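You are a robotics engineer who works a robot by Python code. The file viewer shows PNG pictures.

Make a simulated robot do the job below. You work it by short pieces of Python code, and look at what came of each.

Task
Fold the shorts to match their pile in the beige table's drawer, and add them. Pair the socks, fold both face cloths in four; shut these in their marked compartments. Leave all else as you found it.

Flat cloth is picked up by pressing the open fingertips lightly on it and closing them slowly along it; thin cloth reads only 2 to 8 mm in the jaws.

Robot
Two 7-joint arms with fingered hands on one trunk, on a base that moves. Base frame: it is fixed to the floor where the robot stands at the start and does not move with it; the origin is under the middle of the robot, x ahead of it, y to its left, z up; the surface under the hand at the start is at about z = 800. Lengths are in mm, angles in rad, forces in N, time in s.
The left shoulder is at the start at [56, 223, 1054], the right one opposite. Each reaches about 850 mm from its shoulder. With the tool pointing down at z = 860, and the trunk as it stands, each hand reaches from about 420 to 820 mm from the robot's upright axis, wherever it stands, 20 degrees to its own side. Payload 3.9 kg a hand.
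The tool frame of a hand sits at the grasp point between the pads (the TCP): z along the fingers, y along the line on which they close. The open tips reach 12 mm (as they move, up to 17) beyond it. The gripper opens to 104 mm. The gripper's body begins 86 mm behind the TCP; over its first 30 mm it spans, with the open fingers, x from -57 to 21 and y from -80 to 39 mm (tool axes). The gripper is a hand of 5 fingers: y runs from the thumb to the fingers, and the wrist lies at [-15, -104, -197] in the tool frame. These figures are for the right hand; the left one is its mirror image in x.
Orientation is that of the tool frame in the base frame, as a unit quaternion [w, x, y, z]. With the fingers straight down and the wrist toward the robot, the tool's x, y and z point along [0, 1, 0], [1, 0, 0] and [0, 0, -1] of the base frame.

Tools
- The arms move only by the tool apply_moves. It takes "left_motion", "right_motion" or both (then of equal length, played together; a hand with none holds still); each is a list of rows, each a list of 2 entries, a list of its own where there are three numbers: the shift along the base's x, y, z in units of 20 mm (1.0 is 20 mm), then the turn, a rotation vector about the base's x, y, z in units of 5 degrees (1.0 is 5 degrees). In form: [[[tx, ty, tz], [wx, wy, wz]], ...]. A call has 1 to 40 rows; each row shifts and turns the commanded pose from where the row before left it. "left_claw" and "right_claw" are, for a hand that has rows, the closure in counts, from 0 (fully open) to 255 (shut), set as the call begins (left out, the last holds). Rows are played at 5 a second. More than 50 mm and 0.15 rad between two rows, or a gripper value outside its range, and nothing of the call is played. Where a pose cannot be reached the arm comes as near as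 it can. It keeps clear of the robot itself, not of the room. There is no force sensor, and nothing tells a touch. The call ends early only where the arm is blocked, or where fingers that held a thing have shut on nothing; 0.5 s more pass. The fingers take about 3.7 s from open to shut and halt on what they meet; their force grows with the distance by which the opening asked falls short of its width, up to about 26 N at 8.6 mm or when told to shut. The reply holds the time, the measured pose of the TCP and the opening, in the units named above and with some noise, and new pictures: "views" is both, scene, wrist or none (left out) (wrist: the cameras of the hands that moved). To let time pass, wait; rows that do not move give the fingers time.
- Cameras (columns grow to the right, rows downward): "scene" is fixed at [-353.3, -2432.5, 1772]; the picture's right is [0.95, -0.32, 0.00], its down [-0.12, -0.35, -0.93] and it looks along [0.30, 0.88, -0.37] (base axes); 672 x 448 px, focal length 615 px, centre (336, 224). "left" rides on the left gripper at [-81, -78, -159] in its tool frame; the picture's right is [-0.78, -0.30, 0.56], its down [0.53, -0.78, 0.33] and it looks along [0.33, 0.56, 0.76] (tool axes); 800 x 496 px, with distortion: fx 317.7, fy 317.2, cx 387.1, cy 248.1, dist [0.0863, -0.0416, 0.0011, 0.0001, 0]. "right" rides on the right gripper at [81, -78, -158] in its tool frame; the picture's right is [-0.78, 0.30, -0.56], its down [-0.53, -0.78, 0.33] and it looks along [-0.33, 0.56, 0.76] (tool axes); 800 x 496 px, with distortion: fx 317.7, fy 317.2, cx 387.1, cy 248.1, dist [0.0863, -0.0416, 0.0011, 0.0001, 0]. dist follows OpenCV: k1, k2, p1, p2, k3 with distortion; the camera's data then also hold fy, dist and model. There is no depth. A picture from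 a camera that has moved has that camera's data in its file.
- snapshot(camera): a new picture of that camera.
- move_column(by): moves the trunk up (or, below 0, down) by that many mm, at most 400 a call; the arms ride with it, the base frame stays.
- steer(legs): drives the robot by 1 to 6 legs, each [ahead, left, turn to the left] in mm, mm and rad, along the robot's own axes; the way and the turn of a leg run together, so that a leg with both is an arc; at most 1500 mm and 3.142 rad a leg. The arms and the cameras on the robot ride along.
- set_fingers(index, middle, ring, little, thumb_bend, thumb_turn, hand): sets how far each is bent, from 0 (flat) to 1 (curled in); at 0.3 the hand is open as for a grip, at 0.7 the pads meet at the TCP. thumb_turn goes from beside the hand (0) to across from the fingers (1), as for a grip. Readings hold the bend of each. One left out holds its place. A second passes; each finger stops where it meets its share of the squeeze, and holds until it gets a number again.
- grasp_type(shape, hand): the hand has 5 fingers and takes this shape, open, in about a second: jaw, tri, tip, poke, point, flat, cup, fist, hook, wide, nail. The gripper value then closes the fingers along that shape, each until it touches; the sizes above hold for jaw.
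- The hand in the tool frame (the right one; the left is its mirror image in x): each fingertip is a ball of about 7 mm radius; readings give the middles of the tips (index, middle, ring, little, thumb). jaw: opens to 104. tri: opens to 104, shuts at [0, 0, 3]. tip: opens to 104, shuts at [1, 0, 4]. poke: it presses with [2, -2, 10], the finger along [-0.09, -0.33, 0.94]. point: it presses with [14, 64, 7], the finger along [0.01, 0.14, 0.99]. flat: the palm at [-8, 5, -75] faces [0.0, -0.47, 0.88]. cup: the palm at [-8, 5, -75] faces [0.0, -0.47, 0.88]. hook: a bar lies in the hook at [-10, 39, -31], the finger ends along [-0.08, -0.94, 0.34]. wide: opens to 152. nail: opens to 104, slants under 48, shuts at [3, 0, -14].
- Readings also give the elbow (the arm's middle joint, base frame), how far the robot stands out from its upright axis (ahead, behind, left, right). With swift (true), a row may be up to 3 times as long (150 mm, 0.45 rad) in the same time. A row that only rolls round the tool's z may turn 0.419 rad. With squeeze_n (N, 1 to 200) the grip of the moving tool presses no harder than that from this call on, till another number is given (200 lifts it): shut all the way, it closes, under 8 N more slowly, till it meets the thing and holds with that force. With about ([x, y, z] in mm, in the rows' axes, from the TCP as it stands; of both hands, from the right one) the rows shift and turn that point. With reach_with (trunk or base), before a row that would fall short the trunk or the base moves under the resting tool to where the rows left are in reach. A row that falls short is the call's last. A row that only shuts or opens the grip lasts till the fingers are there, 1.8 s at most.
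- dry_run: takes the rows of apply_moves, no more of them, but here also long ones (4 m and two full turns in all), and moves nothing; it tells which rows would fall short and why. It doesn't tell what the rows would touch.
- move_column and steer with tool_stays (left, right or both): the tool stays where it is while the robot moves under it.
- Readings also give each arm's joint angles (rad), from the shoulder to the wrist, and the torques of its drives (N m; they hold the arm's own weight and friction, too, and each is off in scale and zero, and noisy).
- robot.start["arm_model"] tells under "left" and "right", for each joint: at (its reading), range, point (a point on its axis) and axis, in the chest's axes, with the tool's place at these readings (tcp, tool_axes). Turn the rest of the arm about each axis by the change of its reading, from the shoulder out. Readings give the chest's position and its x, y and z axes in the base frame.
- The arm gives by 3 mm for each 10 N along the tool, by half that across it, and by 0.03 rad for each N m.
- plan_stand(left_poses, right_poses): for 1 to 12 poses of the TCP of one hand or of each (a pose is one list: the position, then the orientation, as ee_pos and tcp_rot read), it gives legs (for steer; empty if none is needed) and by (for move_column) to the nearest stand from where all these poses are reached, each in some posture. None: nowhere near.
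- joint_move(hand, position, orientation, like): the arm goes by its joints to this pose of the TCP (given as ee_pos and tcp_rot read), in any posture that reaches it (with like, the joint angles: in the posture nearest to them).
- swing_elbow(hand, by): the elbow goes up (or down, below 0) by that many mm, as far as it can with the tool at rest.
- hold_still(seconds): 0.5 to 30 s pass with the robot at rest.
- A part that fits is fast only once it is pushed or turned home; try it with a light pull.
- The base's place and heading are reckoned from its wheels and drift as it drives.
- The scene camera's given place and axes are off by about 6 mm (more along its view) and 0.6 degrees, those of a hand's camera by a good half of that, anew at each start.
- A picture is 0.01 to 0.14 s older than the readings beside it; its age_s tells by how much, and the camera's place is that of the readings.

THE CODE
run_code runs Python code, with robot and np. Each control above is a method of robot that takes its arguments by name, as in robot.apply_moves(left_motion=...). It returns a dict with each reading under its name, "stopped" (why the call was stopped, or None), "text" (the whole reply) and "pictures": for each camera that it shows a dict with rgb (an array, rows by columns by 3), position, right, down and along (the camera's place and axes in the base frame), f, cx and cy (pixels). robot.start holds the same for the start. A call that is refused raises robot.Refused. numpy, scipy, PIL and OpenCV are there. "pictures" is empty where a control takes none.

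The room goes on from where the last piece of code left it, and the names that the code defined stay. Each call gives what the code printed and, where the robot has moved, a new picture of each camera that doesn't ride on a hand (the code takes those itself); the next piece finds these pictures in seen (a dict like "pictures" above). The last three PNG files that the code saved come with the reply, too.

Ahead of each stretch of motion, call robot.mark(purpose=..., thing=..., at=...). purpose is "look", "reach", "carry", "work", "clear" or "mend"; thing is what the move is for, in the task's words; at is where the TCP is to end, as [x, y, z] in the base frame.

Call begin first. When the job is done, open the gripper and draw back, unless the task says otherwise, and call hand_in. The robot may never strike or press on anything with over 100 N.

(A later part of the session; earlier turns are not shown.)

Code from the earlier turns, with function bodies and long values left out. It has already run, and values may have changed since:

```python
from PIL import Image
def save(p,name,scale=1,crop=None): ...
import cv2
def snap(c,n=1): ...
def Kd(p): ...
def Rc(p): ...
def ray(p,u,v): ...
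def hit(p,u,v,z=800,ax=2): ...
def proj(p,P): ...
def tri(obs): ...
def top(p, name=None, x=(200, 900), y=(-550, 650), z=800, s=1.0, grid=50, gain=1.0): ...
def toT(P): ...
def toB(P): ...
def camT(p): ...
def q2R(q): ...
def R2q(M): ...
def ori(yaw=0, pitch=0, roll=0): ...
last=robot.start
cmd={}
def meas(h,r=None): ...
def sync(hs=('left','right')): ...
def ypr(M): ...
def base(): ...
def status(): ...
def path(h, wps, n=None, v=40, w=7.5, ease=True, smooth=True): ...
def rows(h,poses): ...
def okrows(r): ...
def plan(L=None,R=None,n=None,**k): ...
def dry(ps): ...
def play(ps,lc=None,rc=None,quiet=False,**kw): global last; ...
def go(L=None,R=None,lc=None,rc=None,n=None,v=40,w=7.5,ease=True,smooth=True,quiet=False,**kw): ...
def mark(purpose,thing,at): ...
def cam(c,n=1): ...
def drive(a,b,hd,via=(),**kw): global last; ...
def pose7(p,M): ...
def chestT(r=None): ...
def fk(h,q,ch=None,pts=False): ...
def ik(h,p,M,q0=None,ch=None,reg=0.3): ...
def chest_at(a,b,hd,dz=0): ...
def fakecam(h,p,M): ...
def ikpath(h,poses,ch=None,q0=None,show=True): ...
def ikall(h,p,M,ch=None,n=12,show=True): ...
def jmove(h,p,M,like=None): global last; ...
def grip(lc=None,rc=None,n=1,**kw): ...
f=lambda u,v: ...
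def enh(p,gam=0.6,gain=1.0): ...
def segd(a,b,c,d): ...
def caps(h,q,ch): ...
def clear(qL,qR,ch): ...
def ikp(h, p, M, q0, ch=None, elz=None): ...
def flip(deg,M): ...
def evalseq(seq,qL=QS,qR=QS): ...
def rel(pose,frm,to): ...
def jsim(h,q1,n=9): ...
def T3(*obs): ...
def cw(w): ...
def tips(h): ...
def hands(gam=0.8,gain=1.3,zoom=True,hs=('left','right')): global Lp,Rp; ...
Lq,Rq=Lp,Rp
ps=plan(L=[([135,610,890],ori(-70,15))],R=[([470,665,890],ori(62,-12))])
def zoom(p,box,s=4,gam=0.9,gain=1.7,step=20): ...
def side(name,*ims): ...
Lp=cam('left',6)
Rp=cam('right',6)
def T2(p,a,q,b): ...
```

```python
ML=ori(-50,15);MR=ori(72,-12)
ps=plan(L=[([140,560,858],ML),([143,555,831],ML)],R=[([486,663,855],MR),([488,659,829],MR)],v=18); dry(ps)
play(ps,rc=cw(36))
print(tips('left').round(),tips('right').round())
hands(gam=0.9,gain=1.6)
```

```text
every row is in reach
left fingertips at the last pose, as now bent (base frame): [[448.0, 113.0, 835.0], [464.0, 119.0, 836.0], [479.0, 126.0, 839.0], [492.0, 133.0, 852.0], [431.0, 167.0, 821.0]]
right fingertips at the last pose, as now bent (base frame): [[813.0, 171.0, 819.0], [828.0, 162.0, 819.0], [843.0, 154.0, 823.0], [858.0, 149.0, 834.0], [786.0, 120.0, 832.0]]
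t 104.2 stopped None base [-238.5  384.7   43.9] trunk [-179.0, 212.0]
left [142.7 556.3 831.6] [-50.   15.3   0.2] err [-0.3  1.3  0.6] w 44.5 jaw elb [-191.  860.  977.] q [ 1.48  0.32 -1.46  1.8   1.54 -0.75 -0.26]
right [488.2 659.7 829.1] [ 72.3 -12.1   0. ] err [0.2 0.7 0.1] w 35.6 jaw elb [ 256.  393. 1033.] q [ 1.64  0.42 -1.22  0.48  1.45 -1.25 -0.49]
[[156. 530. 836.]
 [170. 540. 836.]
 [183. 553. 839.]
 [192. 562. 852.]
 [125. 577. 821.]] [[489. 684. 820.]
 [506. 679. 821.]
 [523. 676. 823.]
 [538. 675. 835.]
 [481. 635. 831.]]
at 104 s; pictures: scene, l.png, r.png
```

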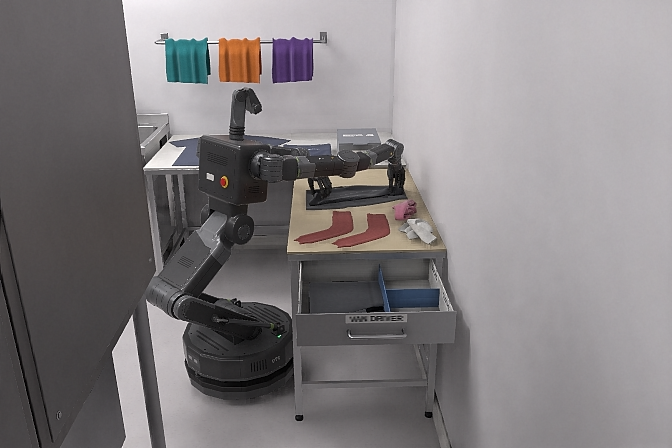

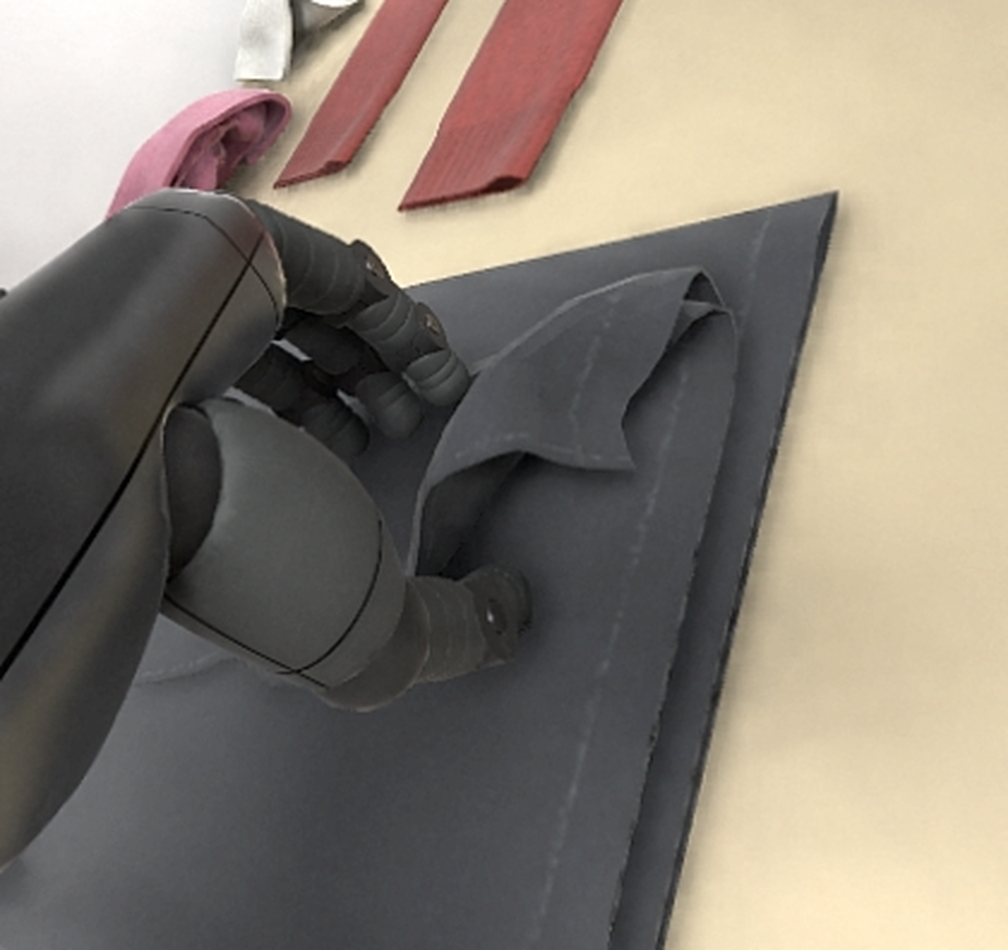

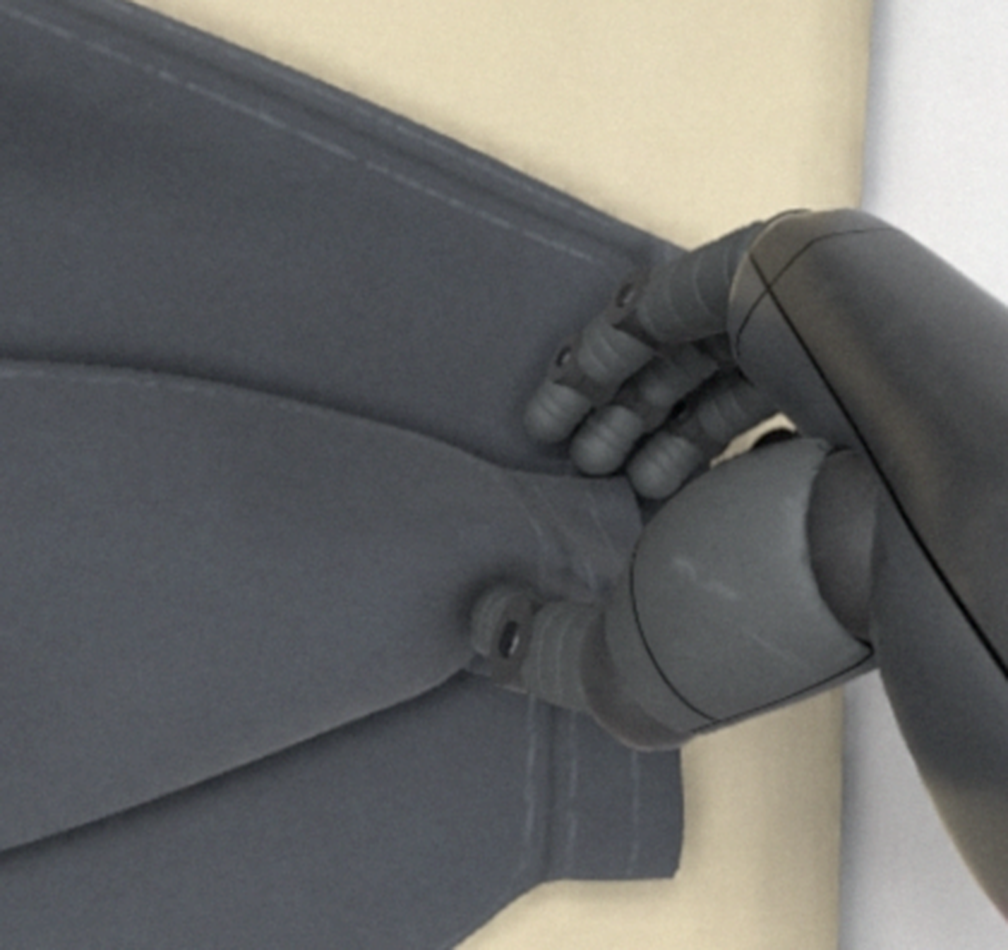

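```python
go(L=[([143,555,827.5],None)],R=[([486,652,826],None)],n=9,lc=255,rc=255)
print(last['left_fingertips'],last['right_fingertips'])
hands(gam=0.9,gain=1.6)
```

```text
t 108.7 stopped None base [-238.5  384.7   43.9] trunk [-179.0, 212.0]
left [142.9 555.8 827.8] [-50.   15.3   0.1] err [-0.1  0.8  0.3] w 0.0 jaw elb [-192.  858.  975.] q [ 1.47  0.32 -1.47  1.8   1.54 -0.75 -0.27]
right [486.4 652.5 826.1] [ 72.2 -12.1   0. ] err [0.4 0.5 0.1] w 0.0 jaw elb [ 262.  378. 1028.] q [ 1.62  0.46 -1.22  0.56  1.44 -1.25 -0.45]
[[-7.1, 7.3, 5.2], [8.2, 2.2, 4.8], [28.0, -1.9, -0.4], [42.2, 1.7, -12.2], [-0.9, -7.5, 4.0]] [[6.8, 4.4, 5.3], [-13.2, 4.0, 6.2], [-28.3, -0.8, -0.2], [-42.7, 0.8, -12.2], [0.2, -11.1, 3.8]]
at 109 s; pictures: scene, l.png, r.png
```

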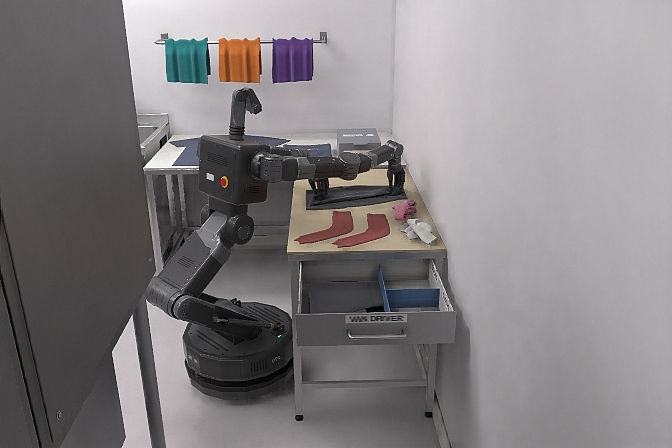

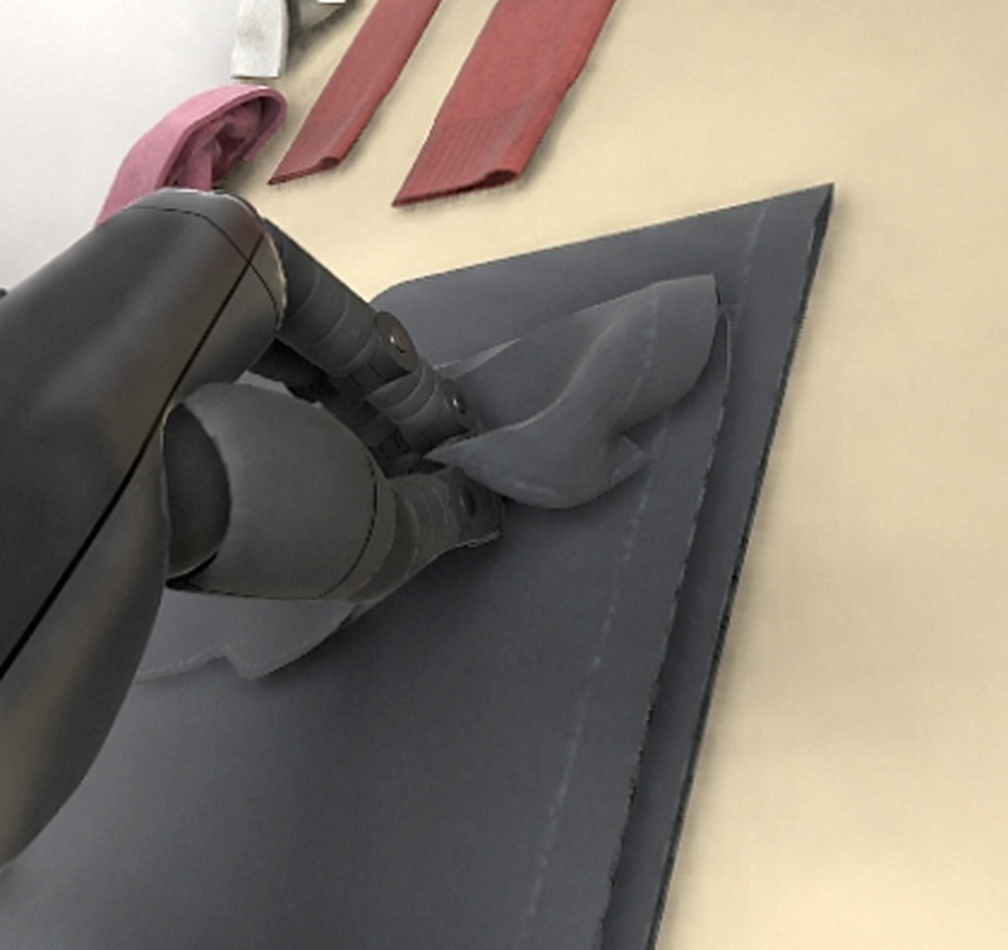

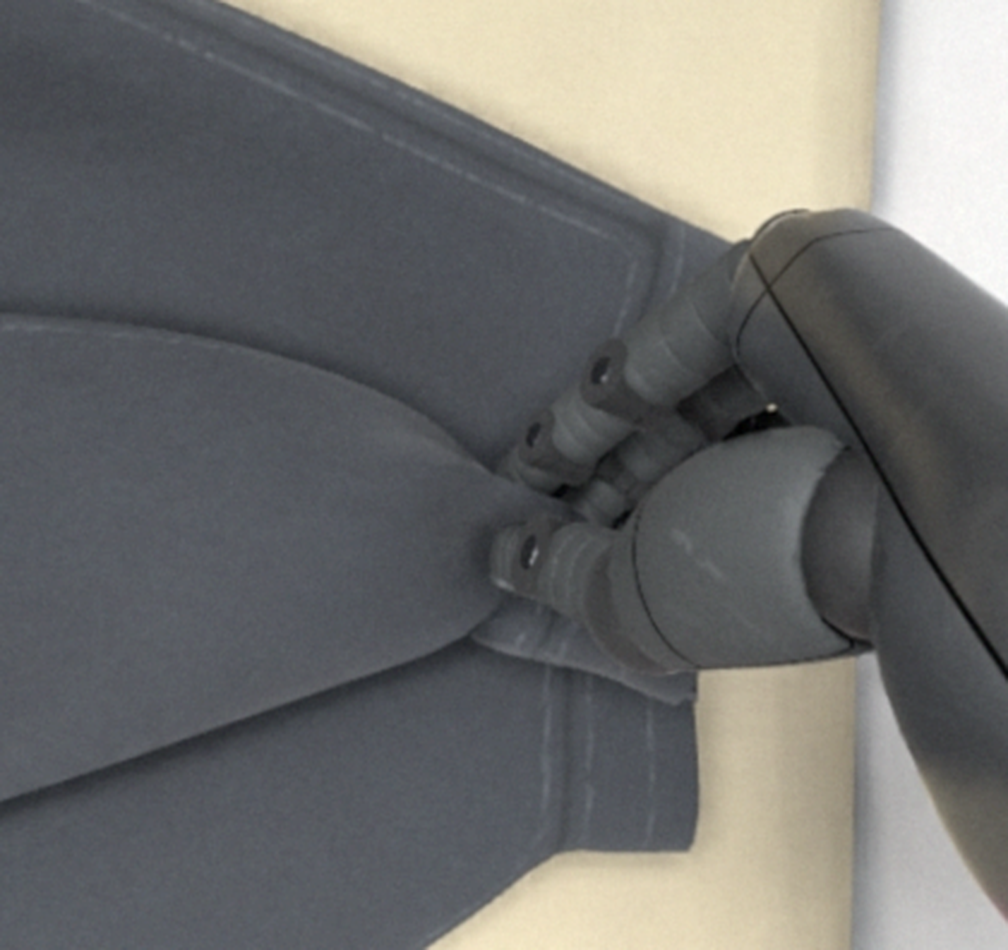

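```python
ps=plan(L=[([141,570,920],ori(-55,12)),([138,660,1040],ori(-60,5)),([136,765,1088],ori(-62,0))],R=[([498,660,885],ori(70,0)),([510,710,950],ori(66,15)),([515,772,975],ori(62,25))],v=28); dry(ps)
mark('mend','shorts',[518,592,835])
play(ps)
hands(gam=0.9,gain=1.5,zoom=False)
S=cam('scene',6); save(enh(S,0.7,1.2),'s.png',6,(270,110,450,240))
```

```text
every row is in reach
left fingertips at the last pose, as now bent (base frame): [[489.0, 337.0, 1083.0], [502.0, 344.0, 1083.0], [521.0, 352.0, 1088.0], [535.0, 352.0, 1100.0], [491.0, 352.0, 1084.0]]
right fingertips at the last pose, as now bent (base frame): [[859.0, 255.0, 972.0], [874.0, 241.0, 971.0], [880.0, 226.0, 974.0], [888.0, 213.0, 986.0], [855.0, 240.0, 966.0]]
t 112.1 stopped None base [-238.5  384.7   43.9] trunk [-179.0, 212.0]
left [ 136.7  766.  1088.6] [-62.2   0.1  -0. ] err [0.7 1.  0.6] w 0.0 jaw elb [-167.  841. 1142.] q [ 1.98  0.22 -1.17  0.95  2.08 -1.72 -0.9 ]
right [512.3 773.9 977.2] [62.2 24.8  0.2] err [-2.7  1.9  2.2] w 0.0 jaw elb [ 267.  369. 1043.] q [ 1.67  0.49 -1.1   0.8   1.32 -0.75 -0.11]
at 113 s; pictures: scene, l.png, r.png, s.png
```

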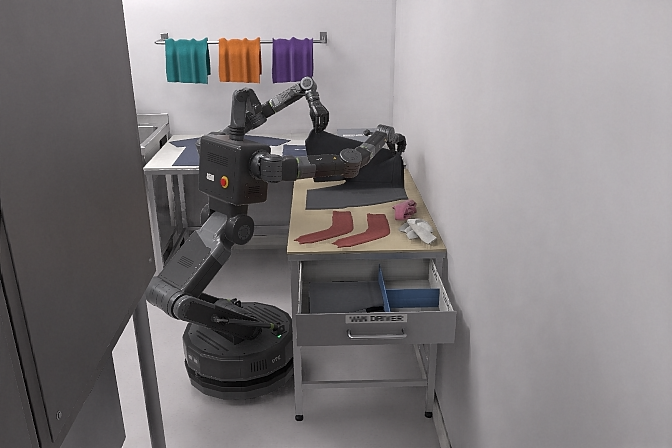

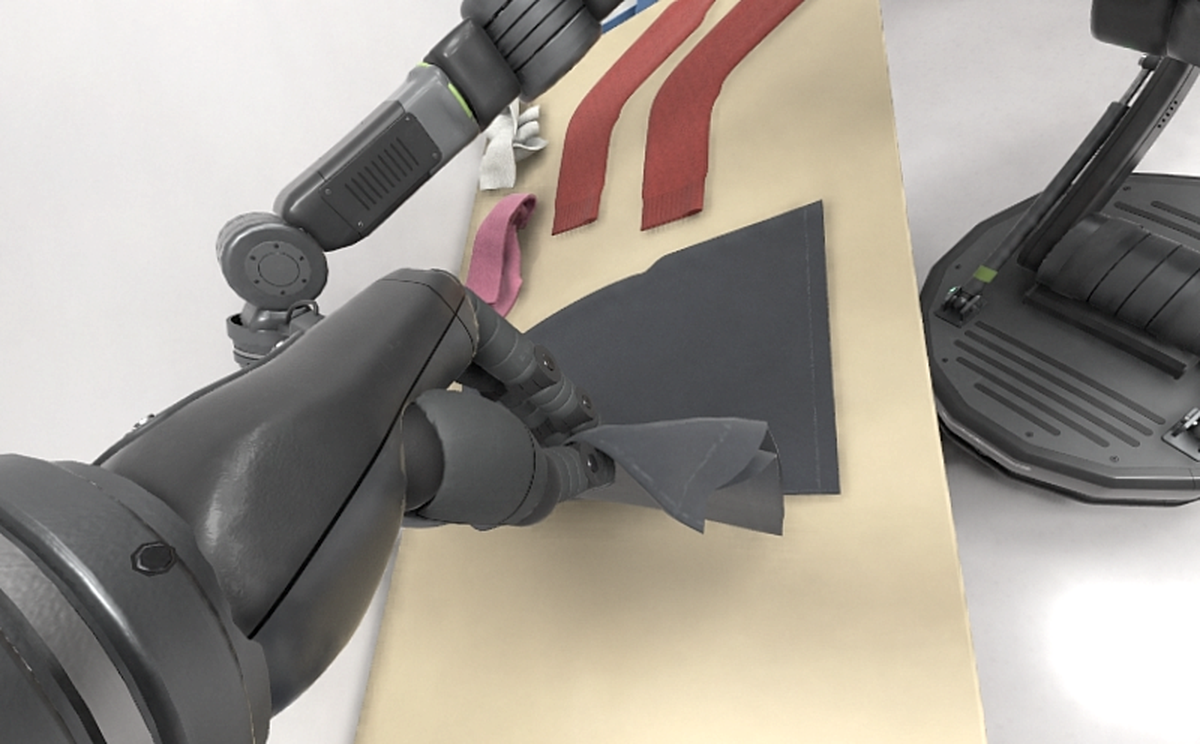

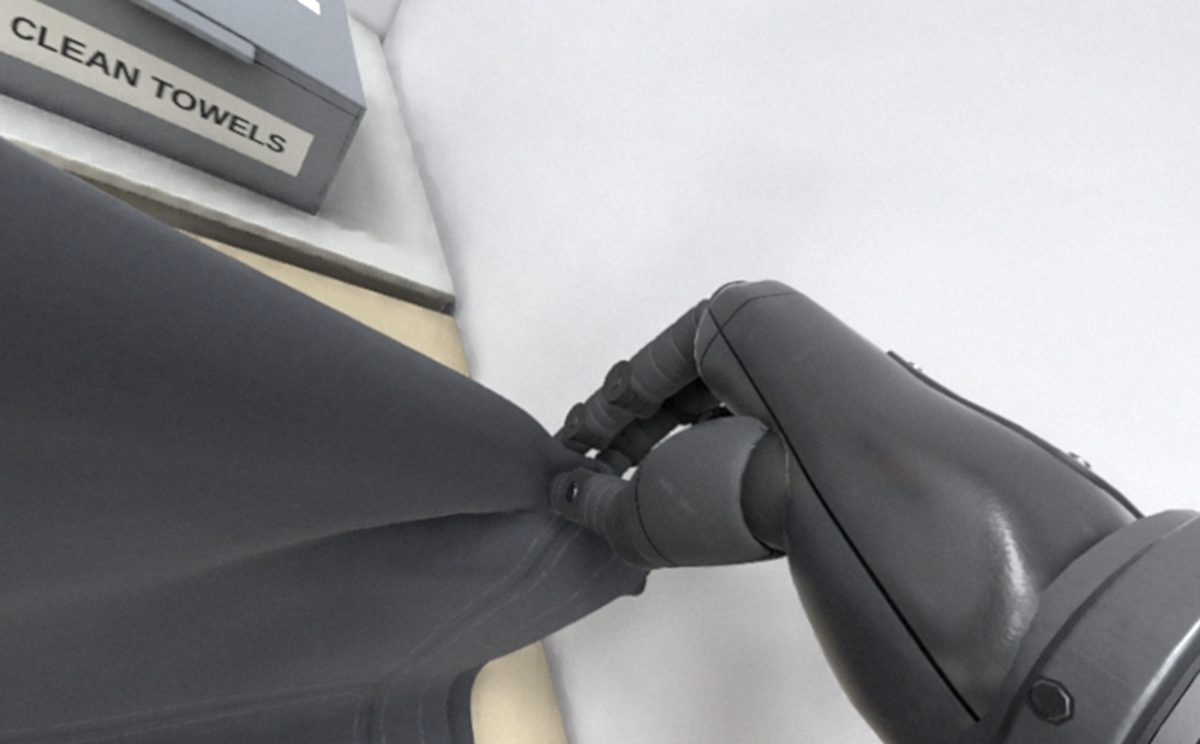

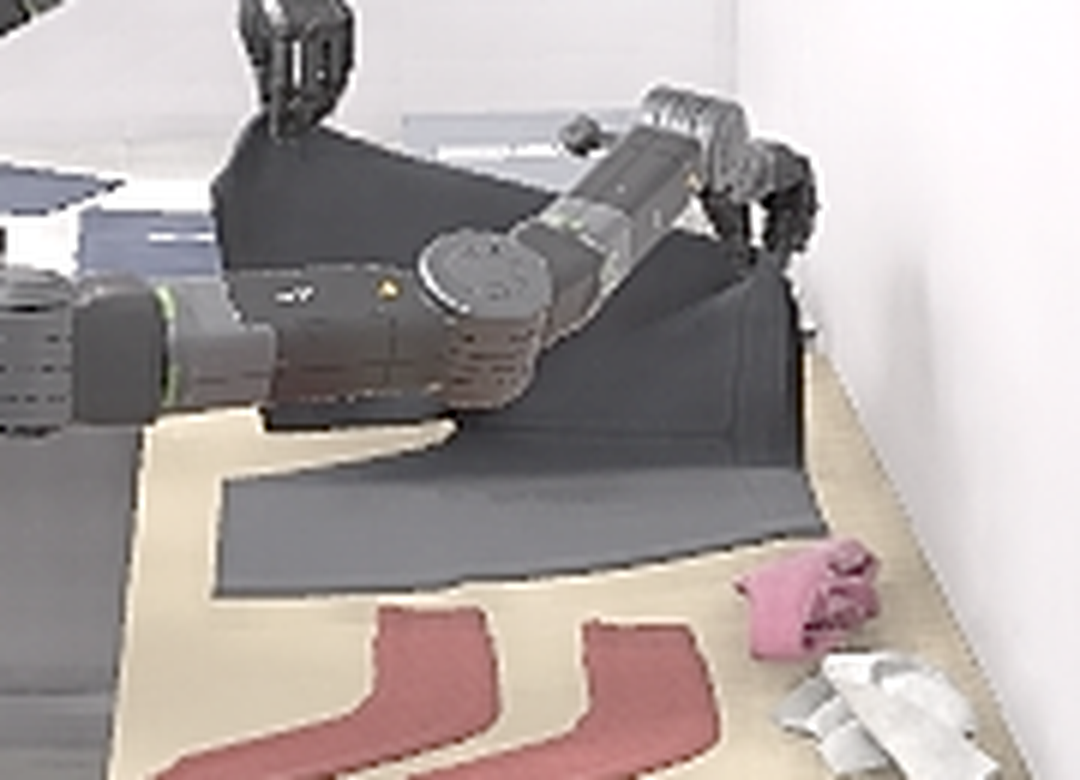

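```python
ps=plan(L=[([133,752,1058],ori(-62,-6)),([130,650,1030],ori(-64,-20)),([128,555,945],ori(-64,-33)),([128,512,845],ori(-64,-42))],
        R=[([515,762,948],ori(64,30)),([516,705,935],ori(68,38)),([517,648,892],ori(72,46)),([518,622,845],ori(75,52))],v=25); dry(ps)
play(ps)
hands(gam=0.9,gain=1.5,zoom=False)
S=cam('scene',6); save(enh(S,0.7,1.2),'s.png',6,(270,110,450,240))
```

```text
every row is in reach
left fingertips at the last pose, as now bent (base frame): [[411.0, 102.0, 837.0], [423.0, 107.0, 838.0], [443.0, 110.0, 845.0], [458.0, 102.0, 853.0], [413.0, 112.0, 847.0]]
right fingertips at the last pose, as now bent (base frame): [[819.0, 111.0, 845.0], [837.0, 102.0, 844.0], [846.0, 87.0, 844.0], [854.0, 71.0, 853.0], [819.0, 100.0, 835.0]]
t 117.2 stopped None base [-238.5  384.7   43.9] trunk [-179.0, 212.0]
left [130.  514.7 846.8] [-64.2 -41.9   0.2] err [2.  2.7 1.8] w 0.0 jaw elb [ -45.  694. 1078.] q [ 1.81 -0.37 -1.61  1.29  1.64 -1.6  -0.24]
right [514.3 622.1 844.1] [75.3 51.9  0.5] err [-3.7  0.1 -0.9] w 0.0 jaw elb [225. 228. 872.] q [ 0.84  0.73 -0.34  1.09  2.19 -0.65 -1.39]
at 117 s; pictures: scene, l.png, r.png, s.png
```

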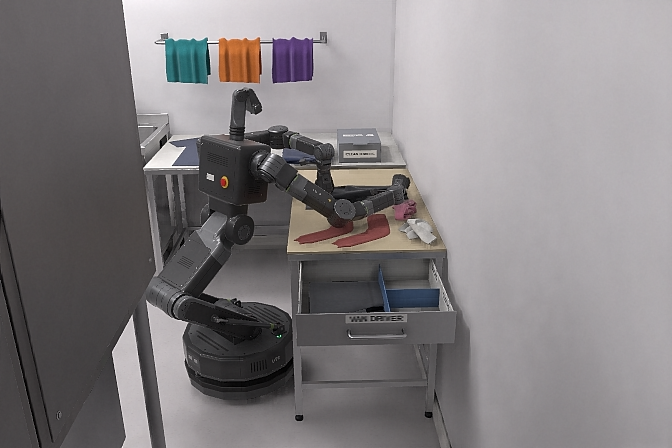

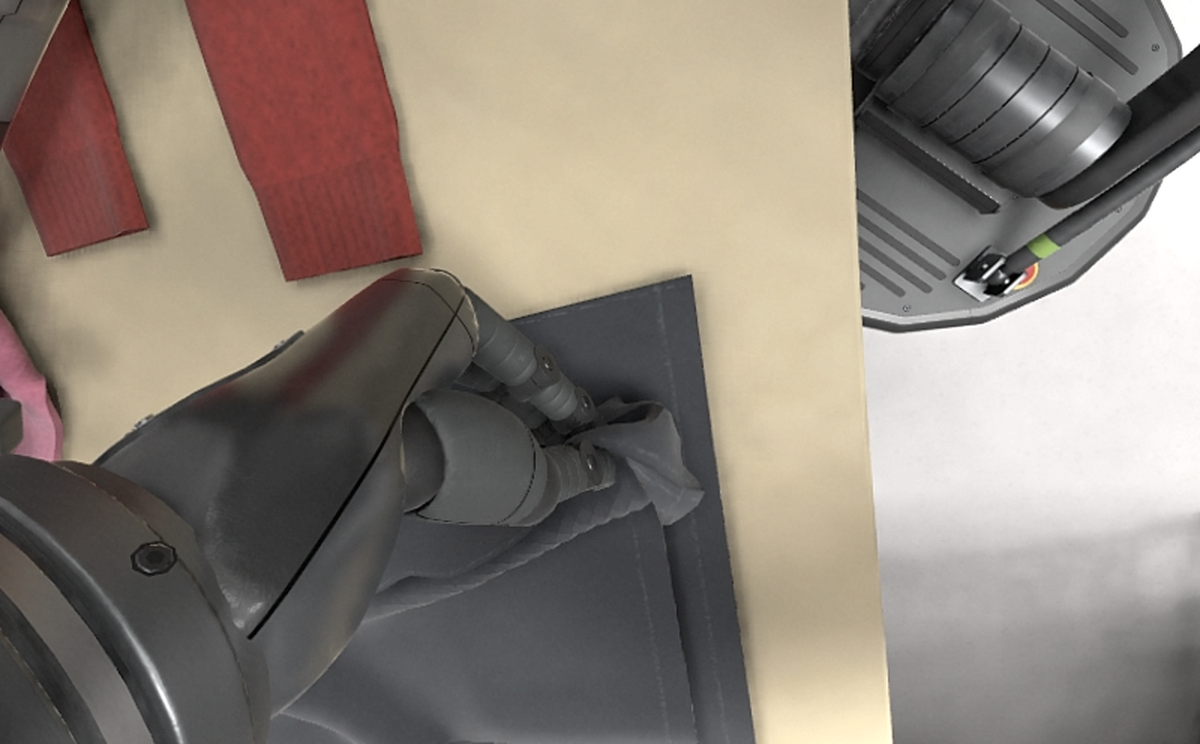

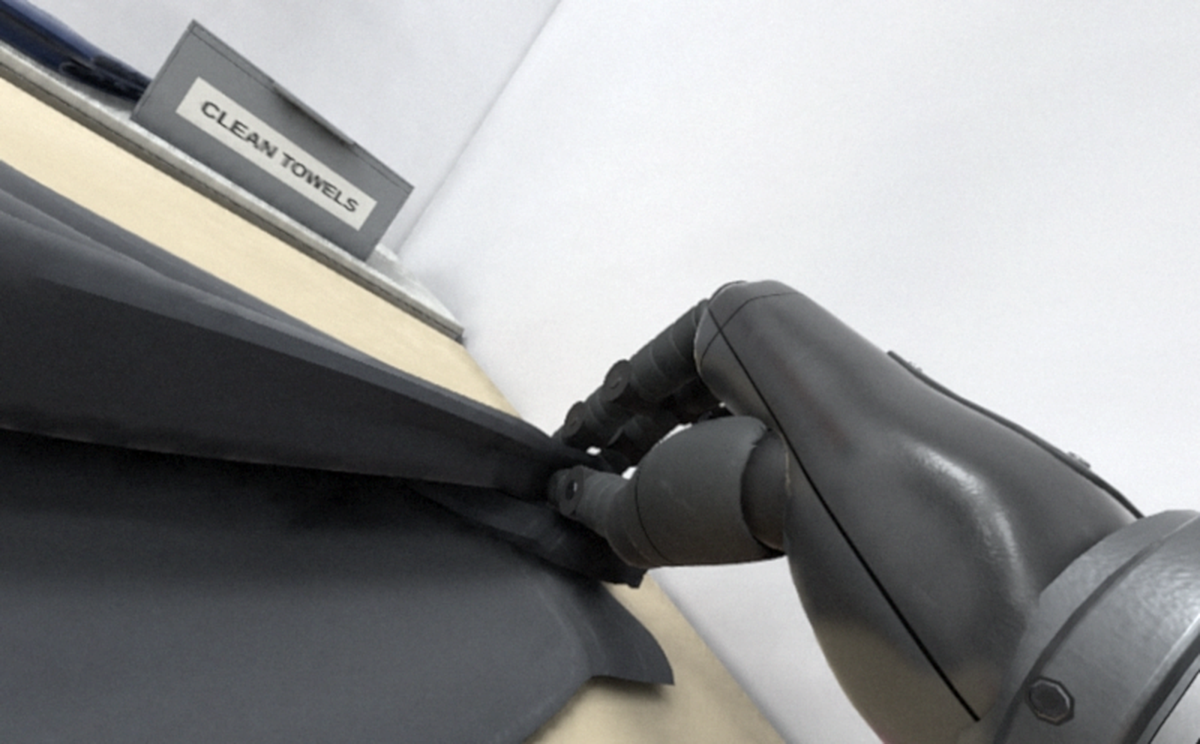

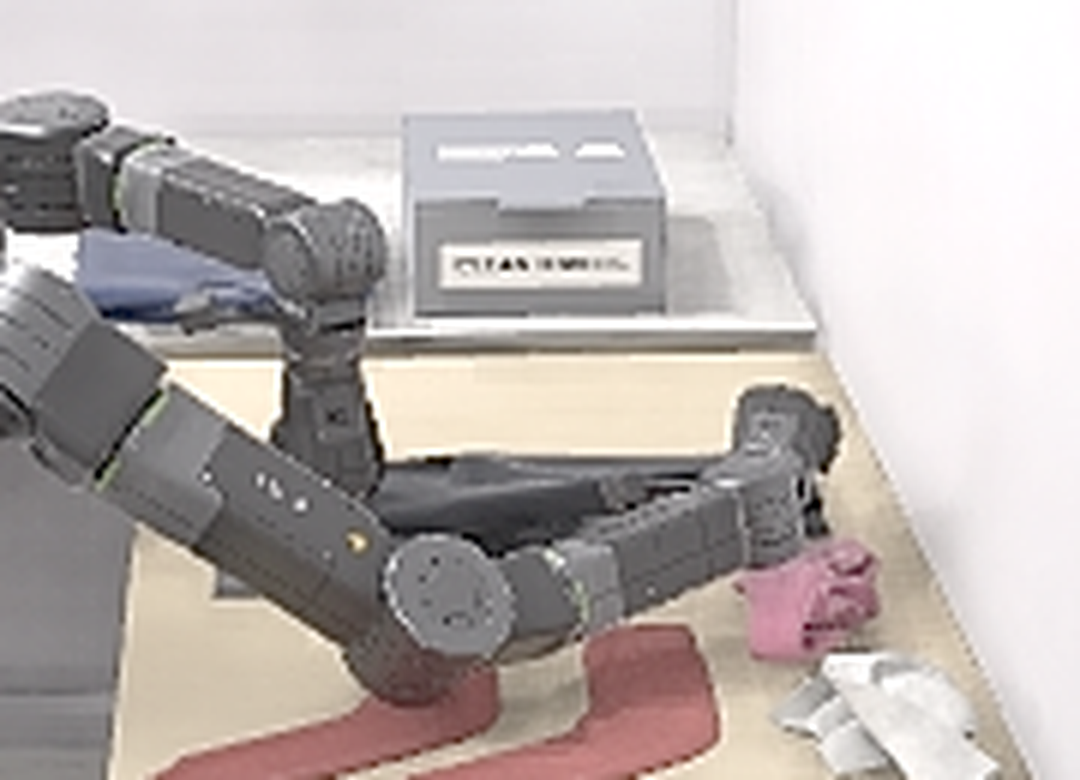

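```python
mark('clear','shorts',[400,600,960])
go(L=[([129,506,838],None)],R=[([517,617,843],ori(75,48))],n=4,lc=cw(26),rc=cw(26),quiet=True)
ps=plan(L=[([129,465,862],ori(-64,-38)),([135,520,950],ori(-62,-5))],R=[([512,580,875],ori(73,38)),([420,590,960],ori(60,5))],v=35); dry(ps)
play(ps)
hands(gam=0.9,gain=1.6,zoom=False)
S=cam('scene',8); save(enh(S,0.7,1.4),'s.png',9,(295,170,425,225))
```

```text
left hand would fall short: row 1, 2 (row 1: joint 2 at its end (1 is at the shoulder); short by 6.0 mm and 0.0 rad; another posture of the arm reaches the last pose; with reach_with the robot looks for a place from which the rows are in reach)
left fingertips at the last pose, as now bent (base frame): [[422.0, 95.0, 946.0], [439.0, 95.0, 945.0], [454.0, 103.0, 949.0], [470.0, 103.0, 961.0], [421.0, 125.0, 950.0]]
right fingertips at the last pose, as now bent (base frame): [[729.0, 116.0, 957.0], [740.0, 104.0, 957.0], [752.0, 91.0, 960.0], [762.0, 82.0, 973.0], [703.0, 83.0, 955.0]]
t 120.1 stopped None base [-238.5  384.7   43.9] trunk [-179.0, 212.0]
left [128.1 492.6 845.2] [-64.  -40.9  -0. ] err [  -6.9  -27.4 -104.8] w 18.7 jaw elb [ -41.  683. 1075.] q [ 1.8  -0.4  -1.6   1.28  1.64 -1.6  -0.21]
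right [516.1 599.3 854.9] [74.1 44.5  0.2] err [  96.1    9.3 -105.1] w 27.0 jaw elb [240. 195. 906.] q [ 0.89  0.88 -0.51  1.18  2.12 -0.58 -1.15]
at 120 s; pictures: scene, l.png, r.png, s.png
```

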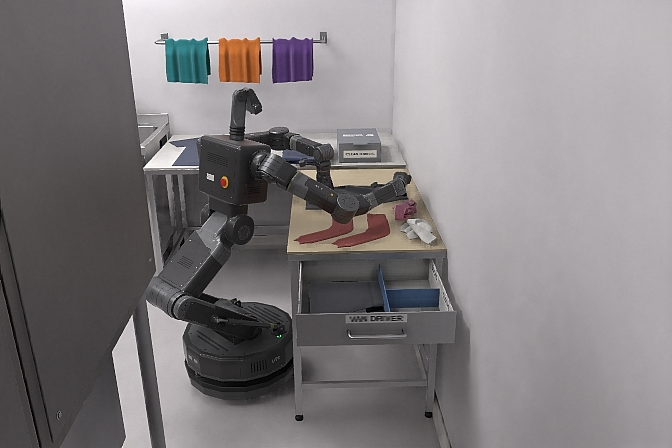

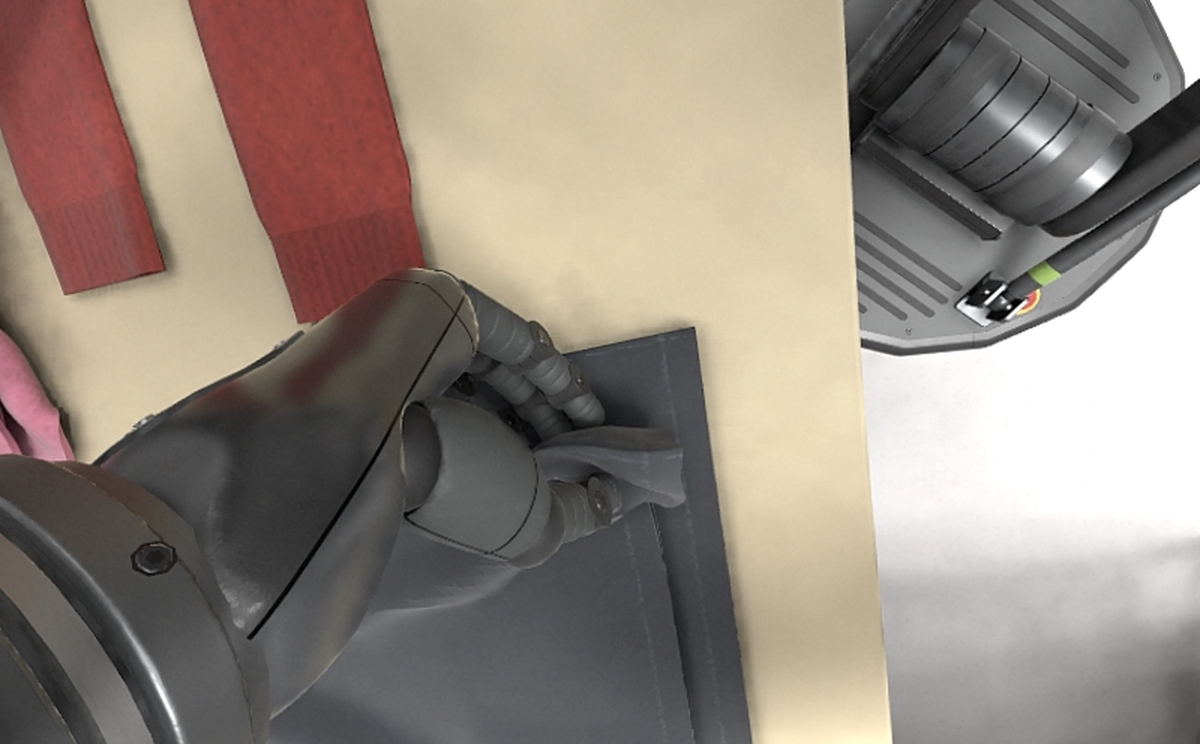

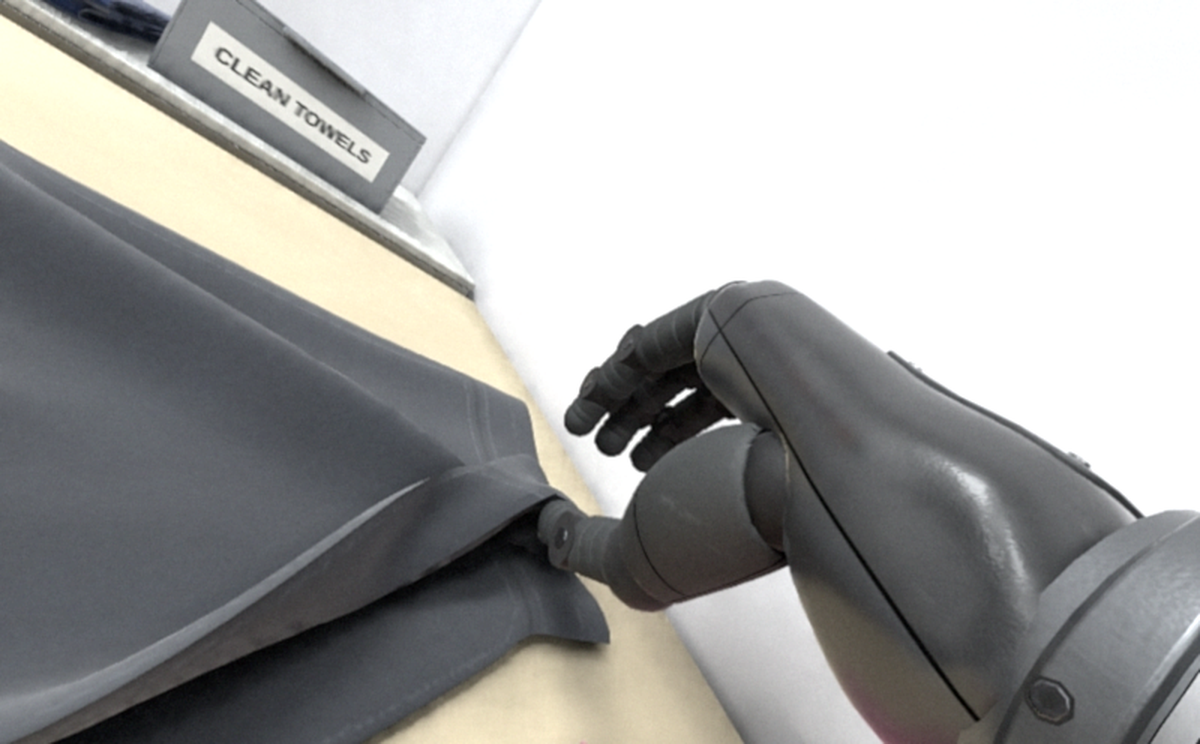

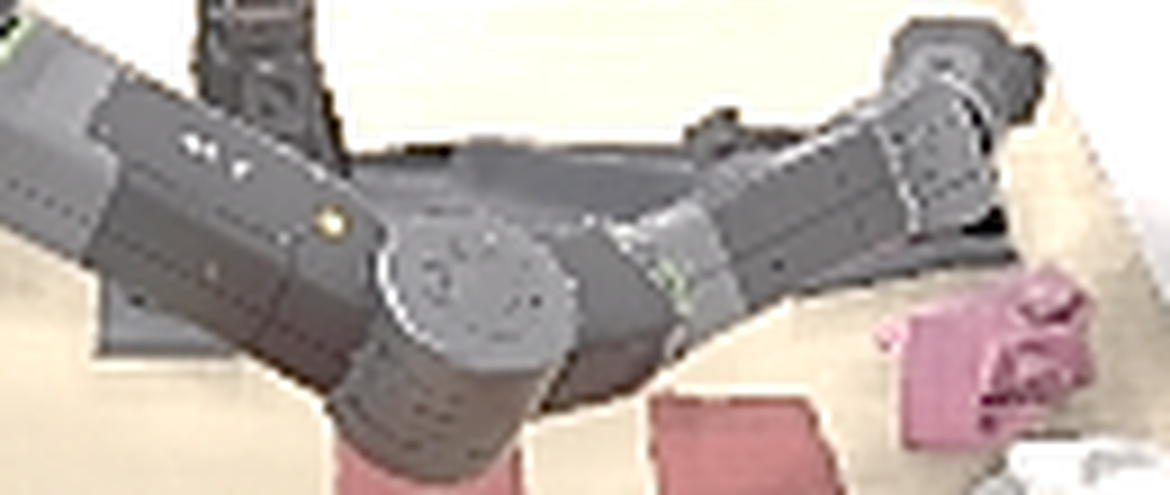

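```python
sync()
def dry(ps,show=True):
    n=len(next(iter(ps.values()))); idx=sorted(set(np.linspace(0,n-1,min(n,40)).round().astype(int)))
    r=robot.dry_run(**{h+'_motion':rows(h,[p[i] for i in idx]) for h,p in ps.items()}); ok='every row is in reach' in r['text']
    if not ok and show: print([l for l in r['text'].split('\n') if 'fingertips' not in l])
    return ok
def play(ps,lc=None,rc=None,quiet=False,force=False,**kw):
    global last
    if not force and not dry(ps): raise RuntimeError('out of reach, nothing played')
    n=len(next(iter(ps.values())))
    for i in range(0,n,40):
        a={h+'_motion':rows(h,p[i:i+40]) for h,p in ps.items()}
        if lc is not None and i==0: a['left_claw']=int(lc)
        if rc is not None and i==0: a['right_claw']=int(rc)
        last=robot.apply_moves(**a,**kw)
        for h,p in ps.items(): cmd[h]=p[i:i+40][-1]
        bad=any(np.linalg.norm(meas(h)[0]-cmd[h][0])>14 for h in ps)
        if last['stopped'] or bad:
            print('STOPPED',last['stopped'],[l for l in last['text'].split('\n') if 'short' in l]); status(); sync(ps.keys()); return False
    if not quiet: status()
    return True
mark('mend','shorts',[130,430,840])
go(L=[([130,492,840],ori(-62,-15)),([128,445,838],ori(-55,8)),([128,415,850],ori(-50,10)),([130,450,950],ori(-45,5))],R=[([514,580,868],ori(73,40)),([500,570,900],ori(70,25)),([420,590,960],ori(60,5))],lc=cw(45),v=22)
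hands(gam=0.9,gain=1.6,zoom=False)
S=cam('scene',8); save(enh(S,0.7,1.4),'s.png',9,(295,170,425,225))
```

```text
t 124.0 stopped None base [-238.5  384.7   43.9] trunk [-179.0, 212.0]
left [129.8 450.3 949.2] [-45.1   5.1  -0.3] err [-0.2  0.3 -0.8] w 43.4 jaw elb [-110.  800. 1095.] q [ 1.84  0.02 -1.4   1.83  1.5  -1.    0.34]
right [420.1 590.5 959.7] [60.2  5.1 -0.2] err [ 0.1  0.5 -0.3] w 26.8 jaw elb [ 279.  214. 1031.] q [ 1.56  0.97 -1.01  1.57  1.27 -1.27  0.25]
at 124 s; pictures: scene, l.png, r.png, s.png
```

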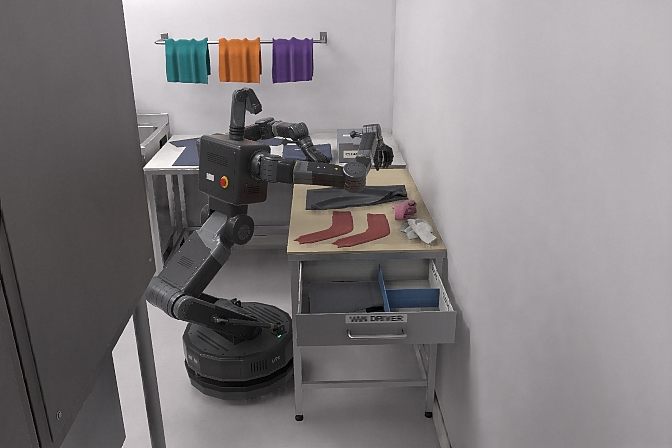

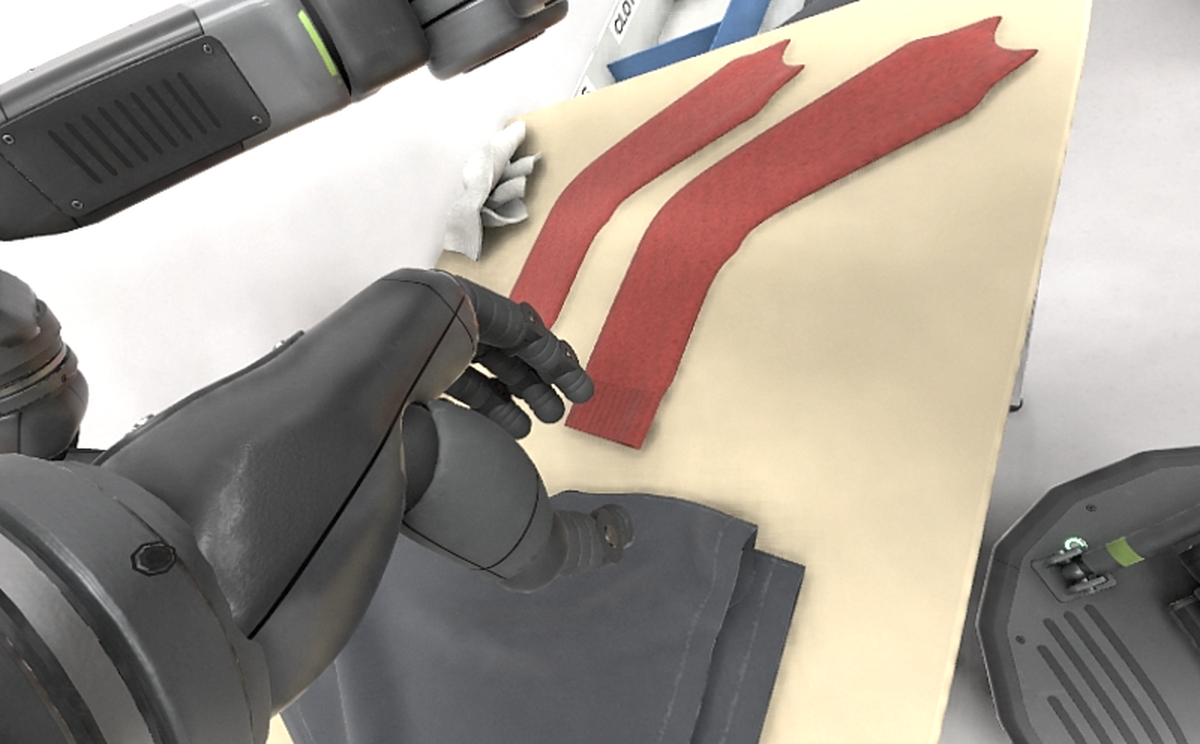

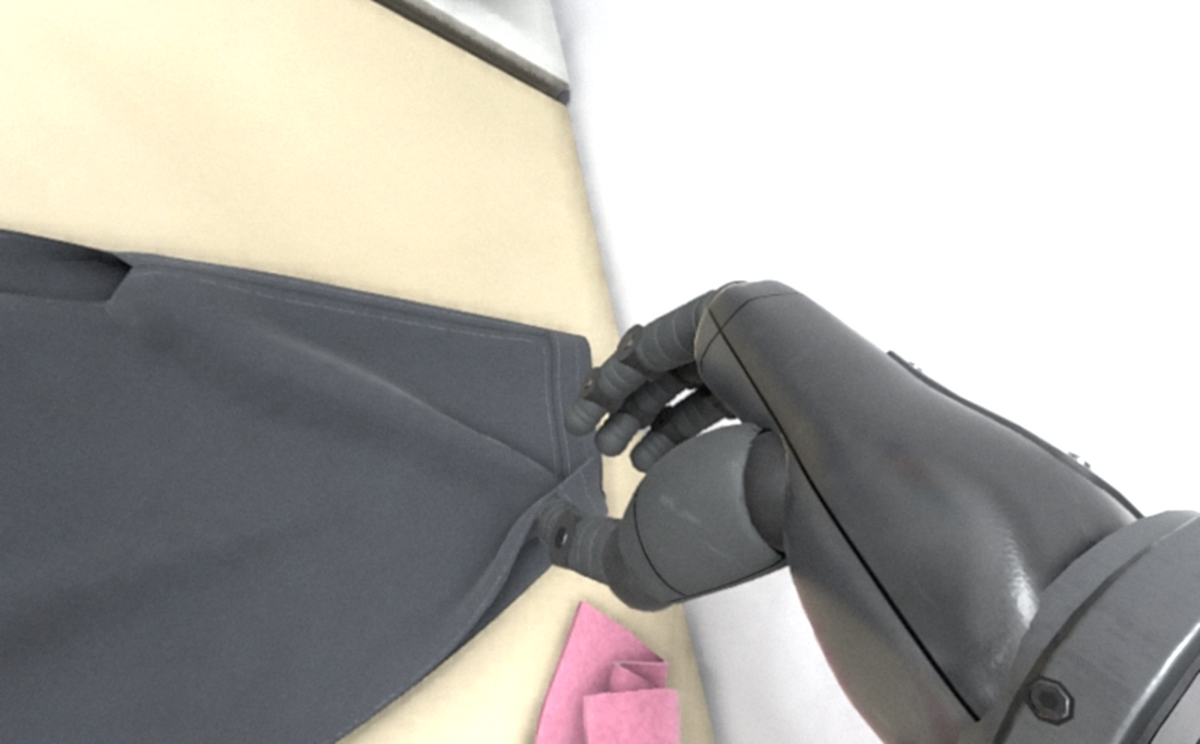

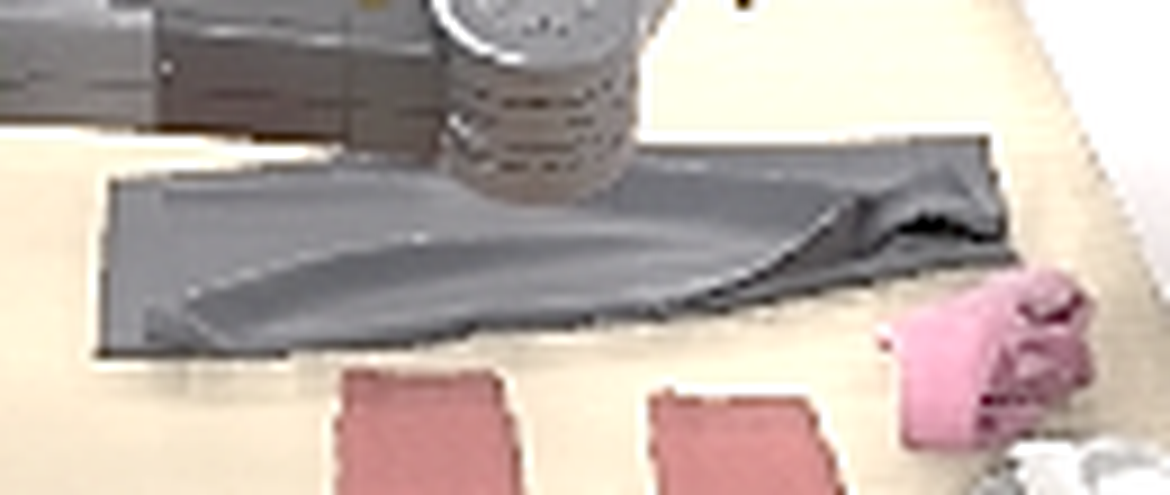

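```python
def tops(name='a.png',x=(20,620),y=(380,820),s=1.8,z=812,gam=0.9,gain=1.7,n=5,hs=('left','right')):
    global Lp,Rp
    Lp=cam('left',n);Rp=cam('right',n)
    side(name,*[top(enh(p,gam,gain),None,x=x,y=y,s=s,z=z) for h,p in (('left',Lp),('right',Rp)) if h in hs])
tops()
side('b.png',zoom(Rp,(280,260,450,440),5))
```

```text
at 124 s; pictures: a.png, b.png
```

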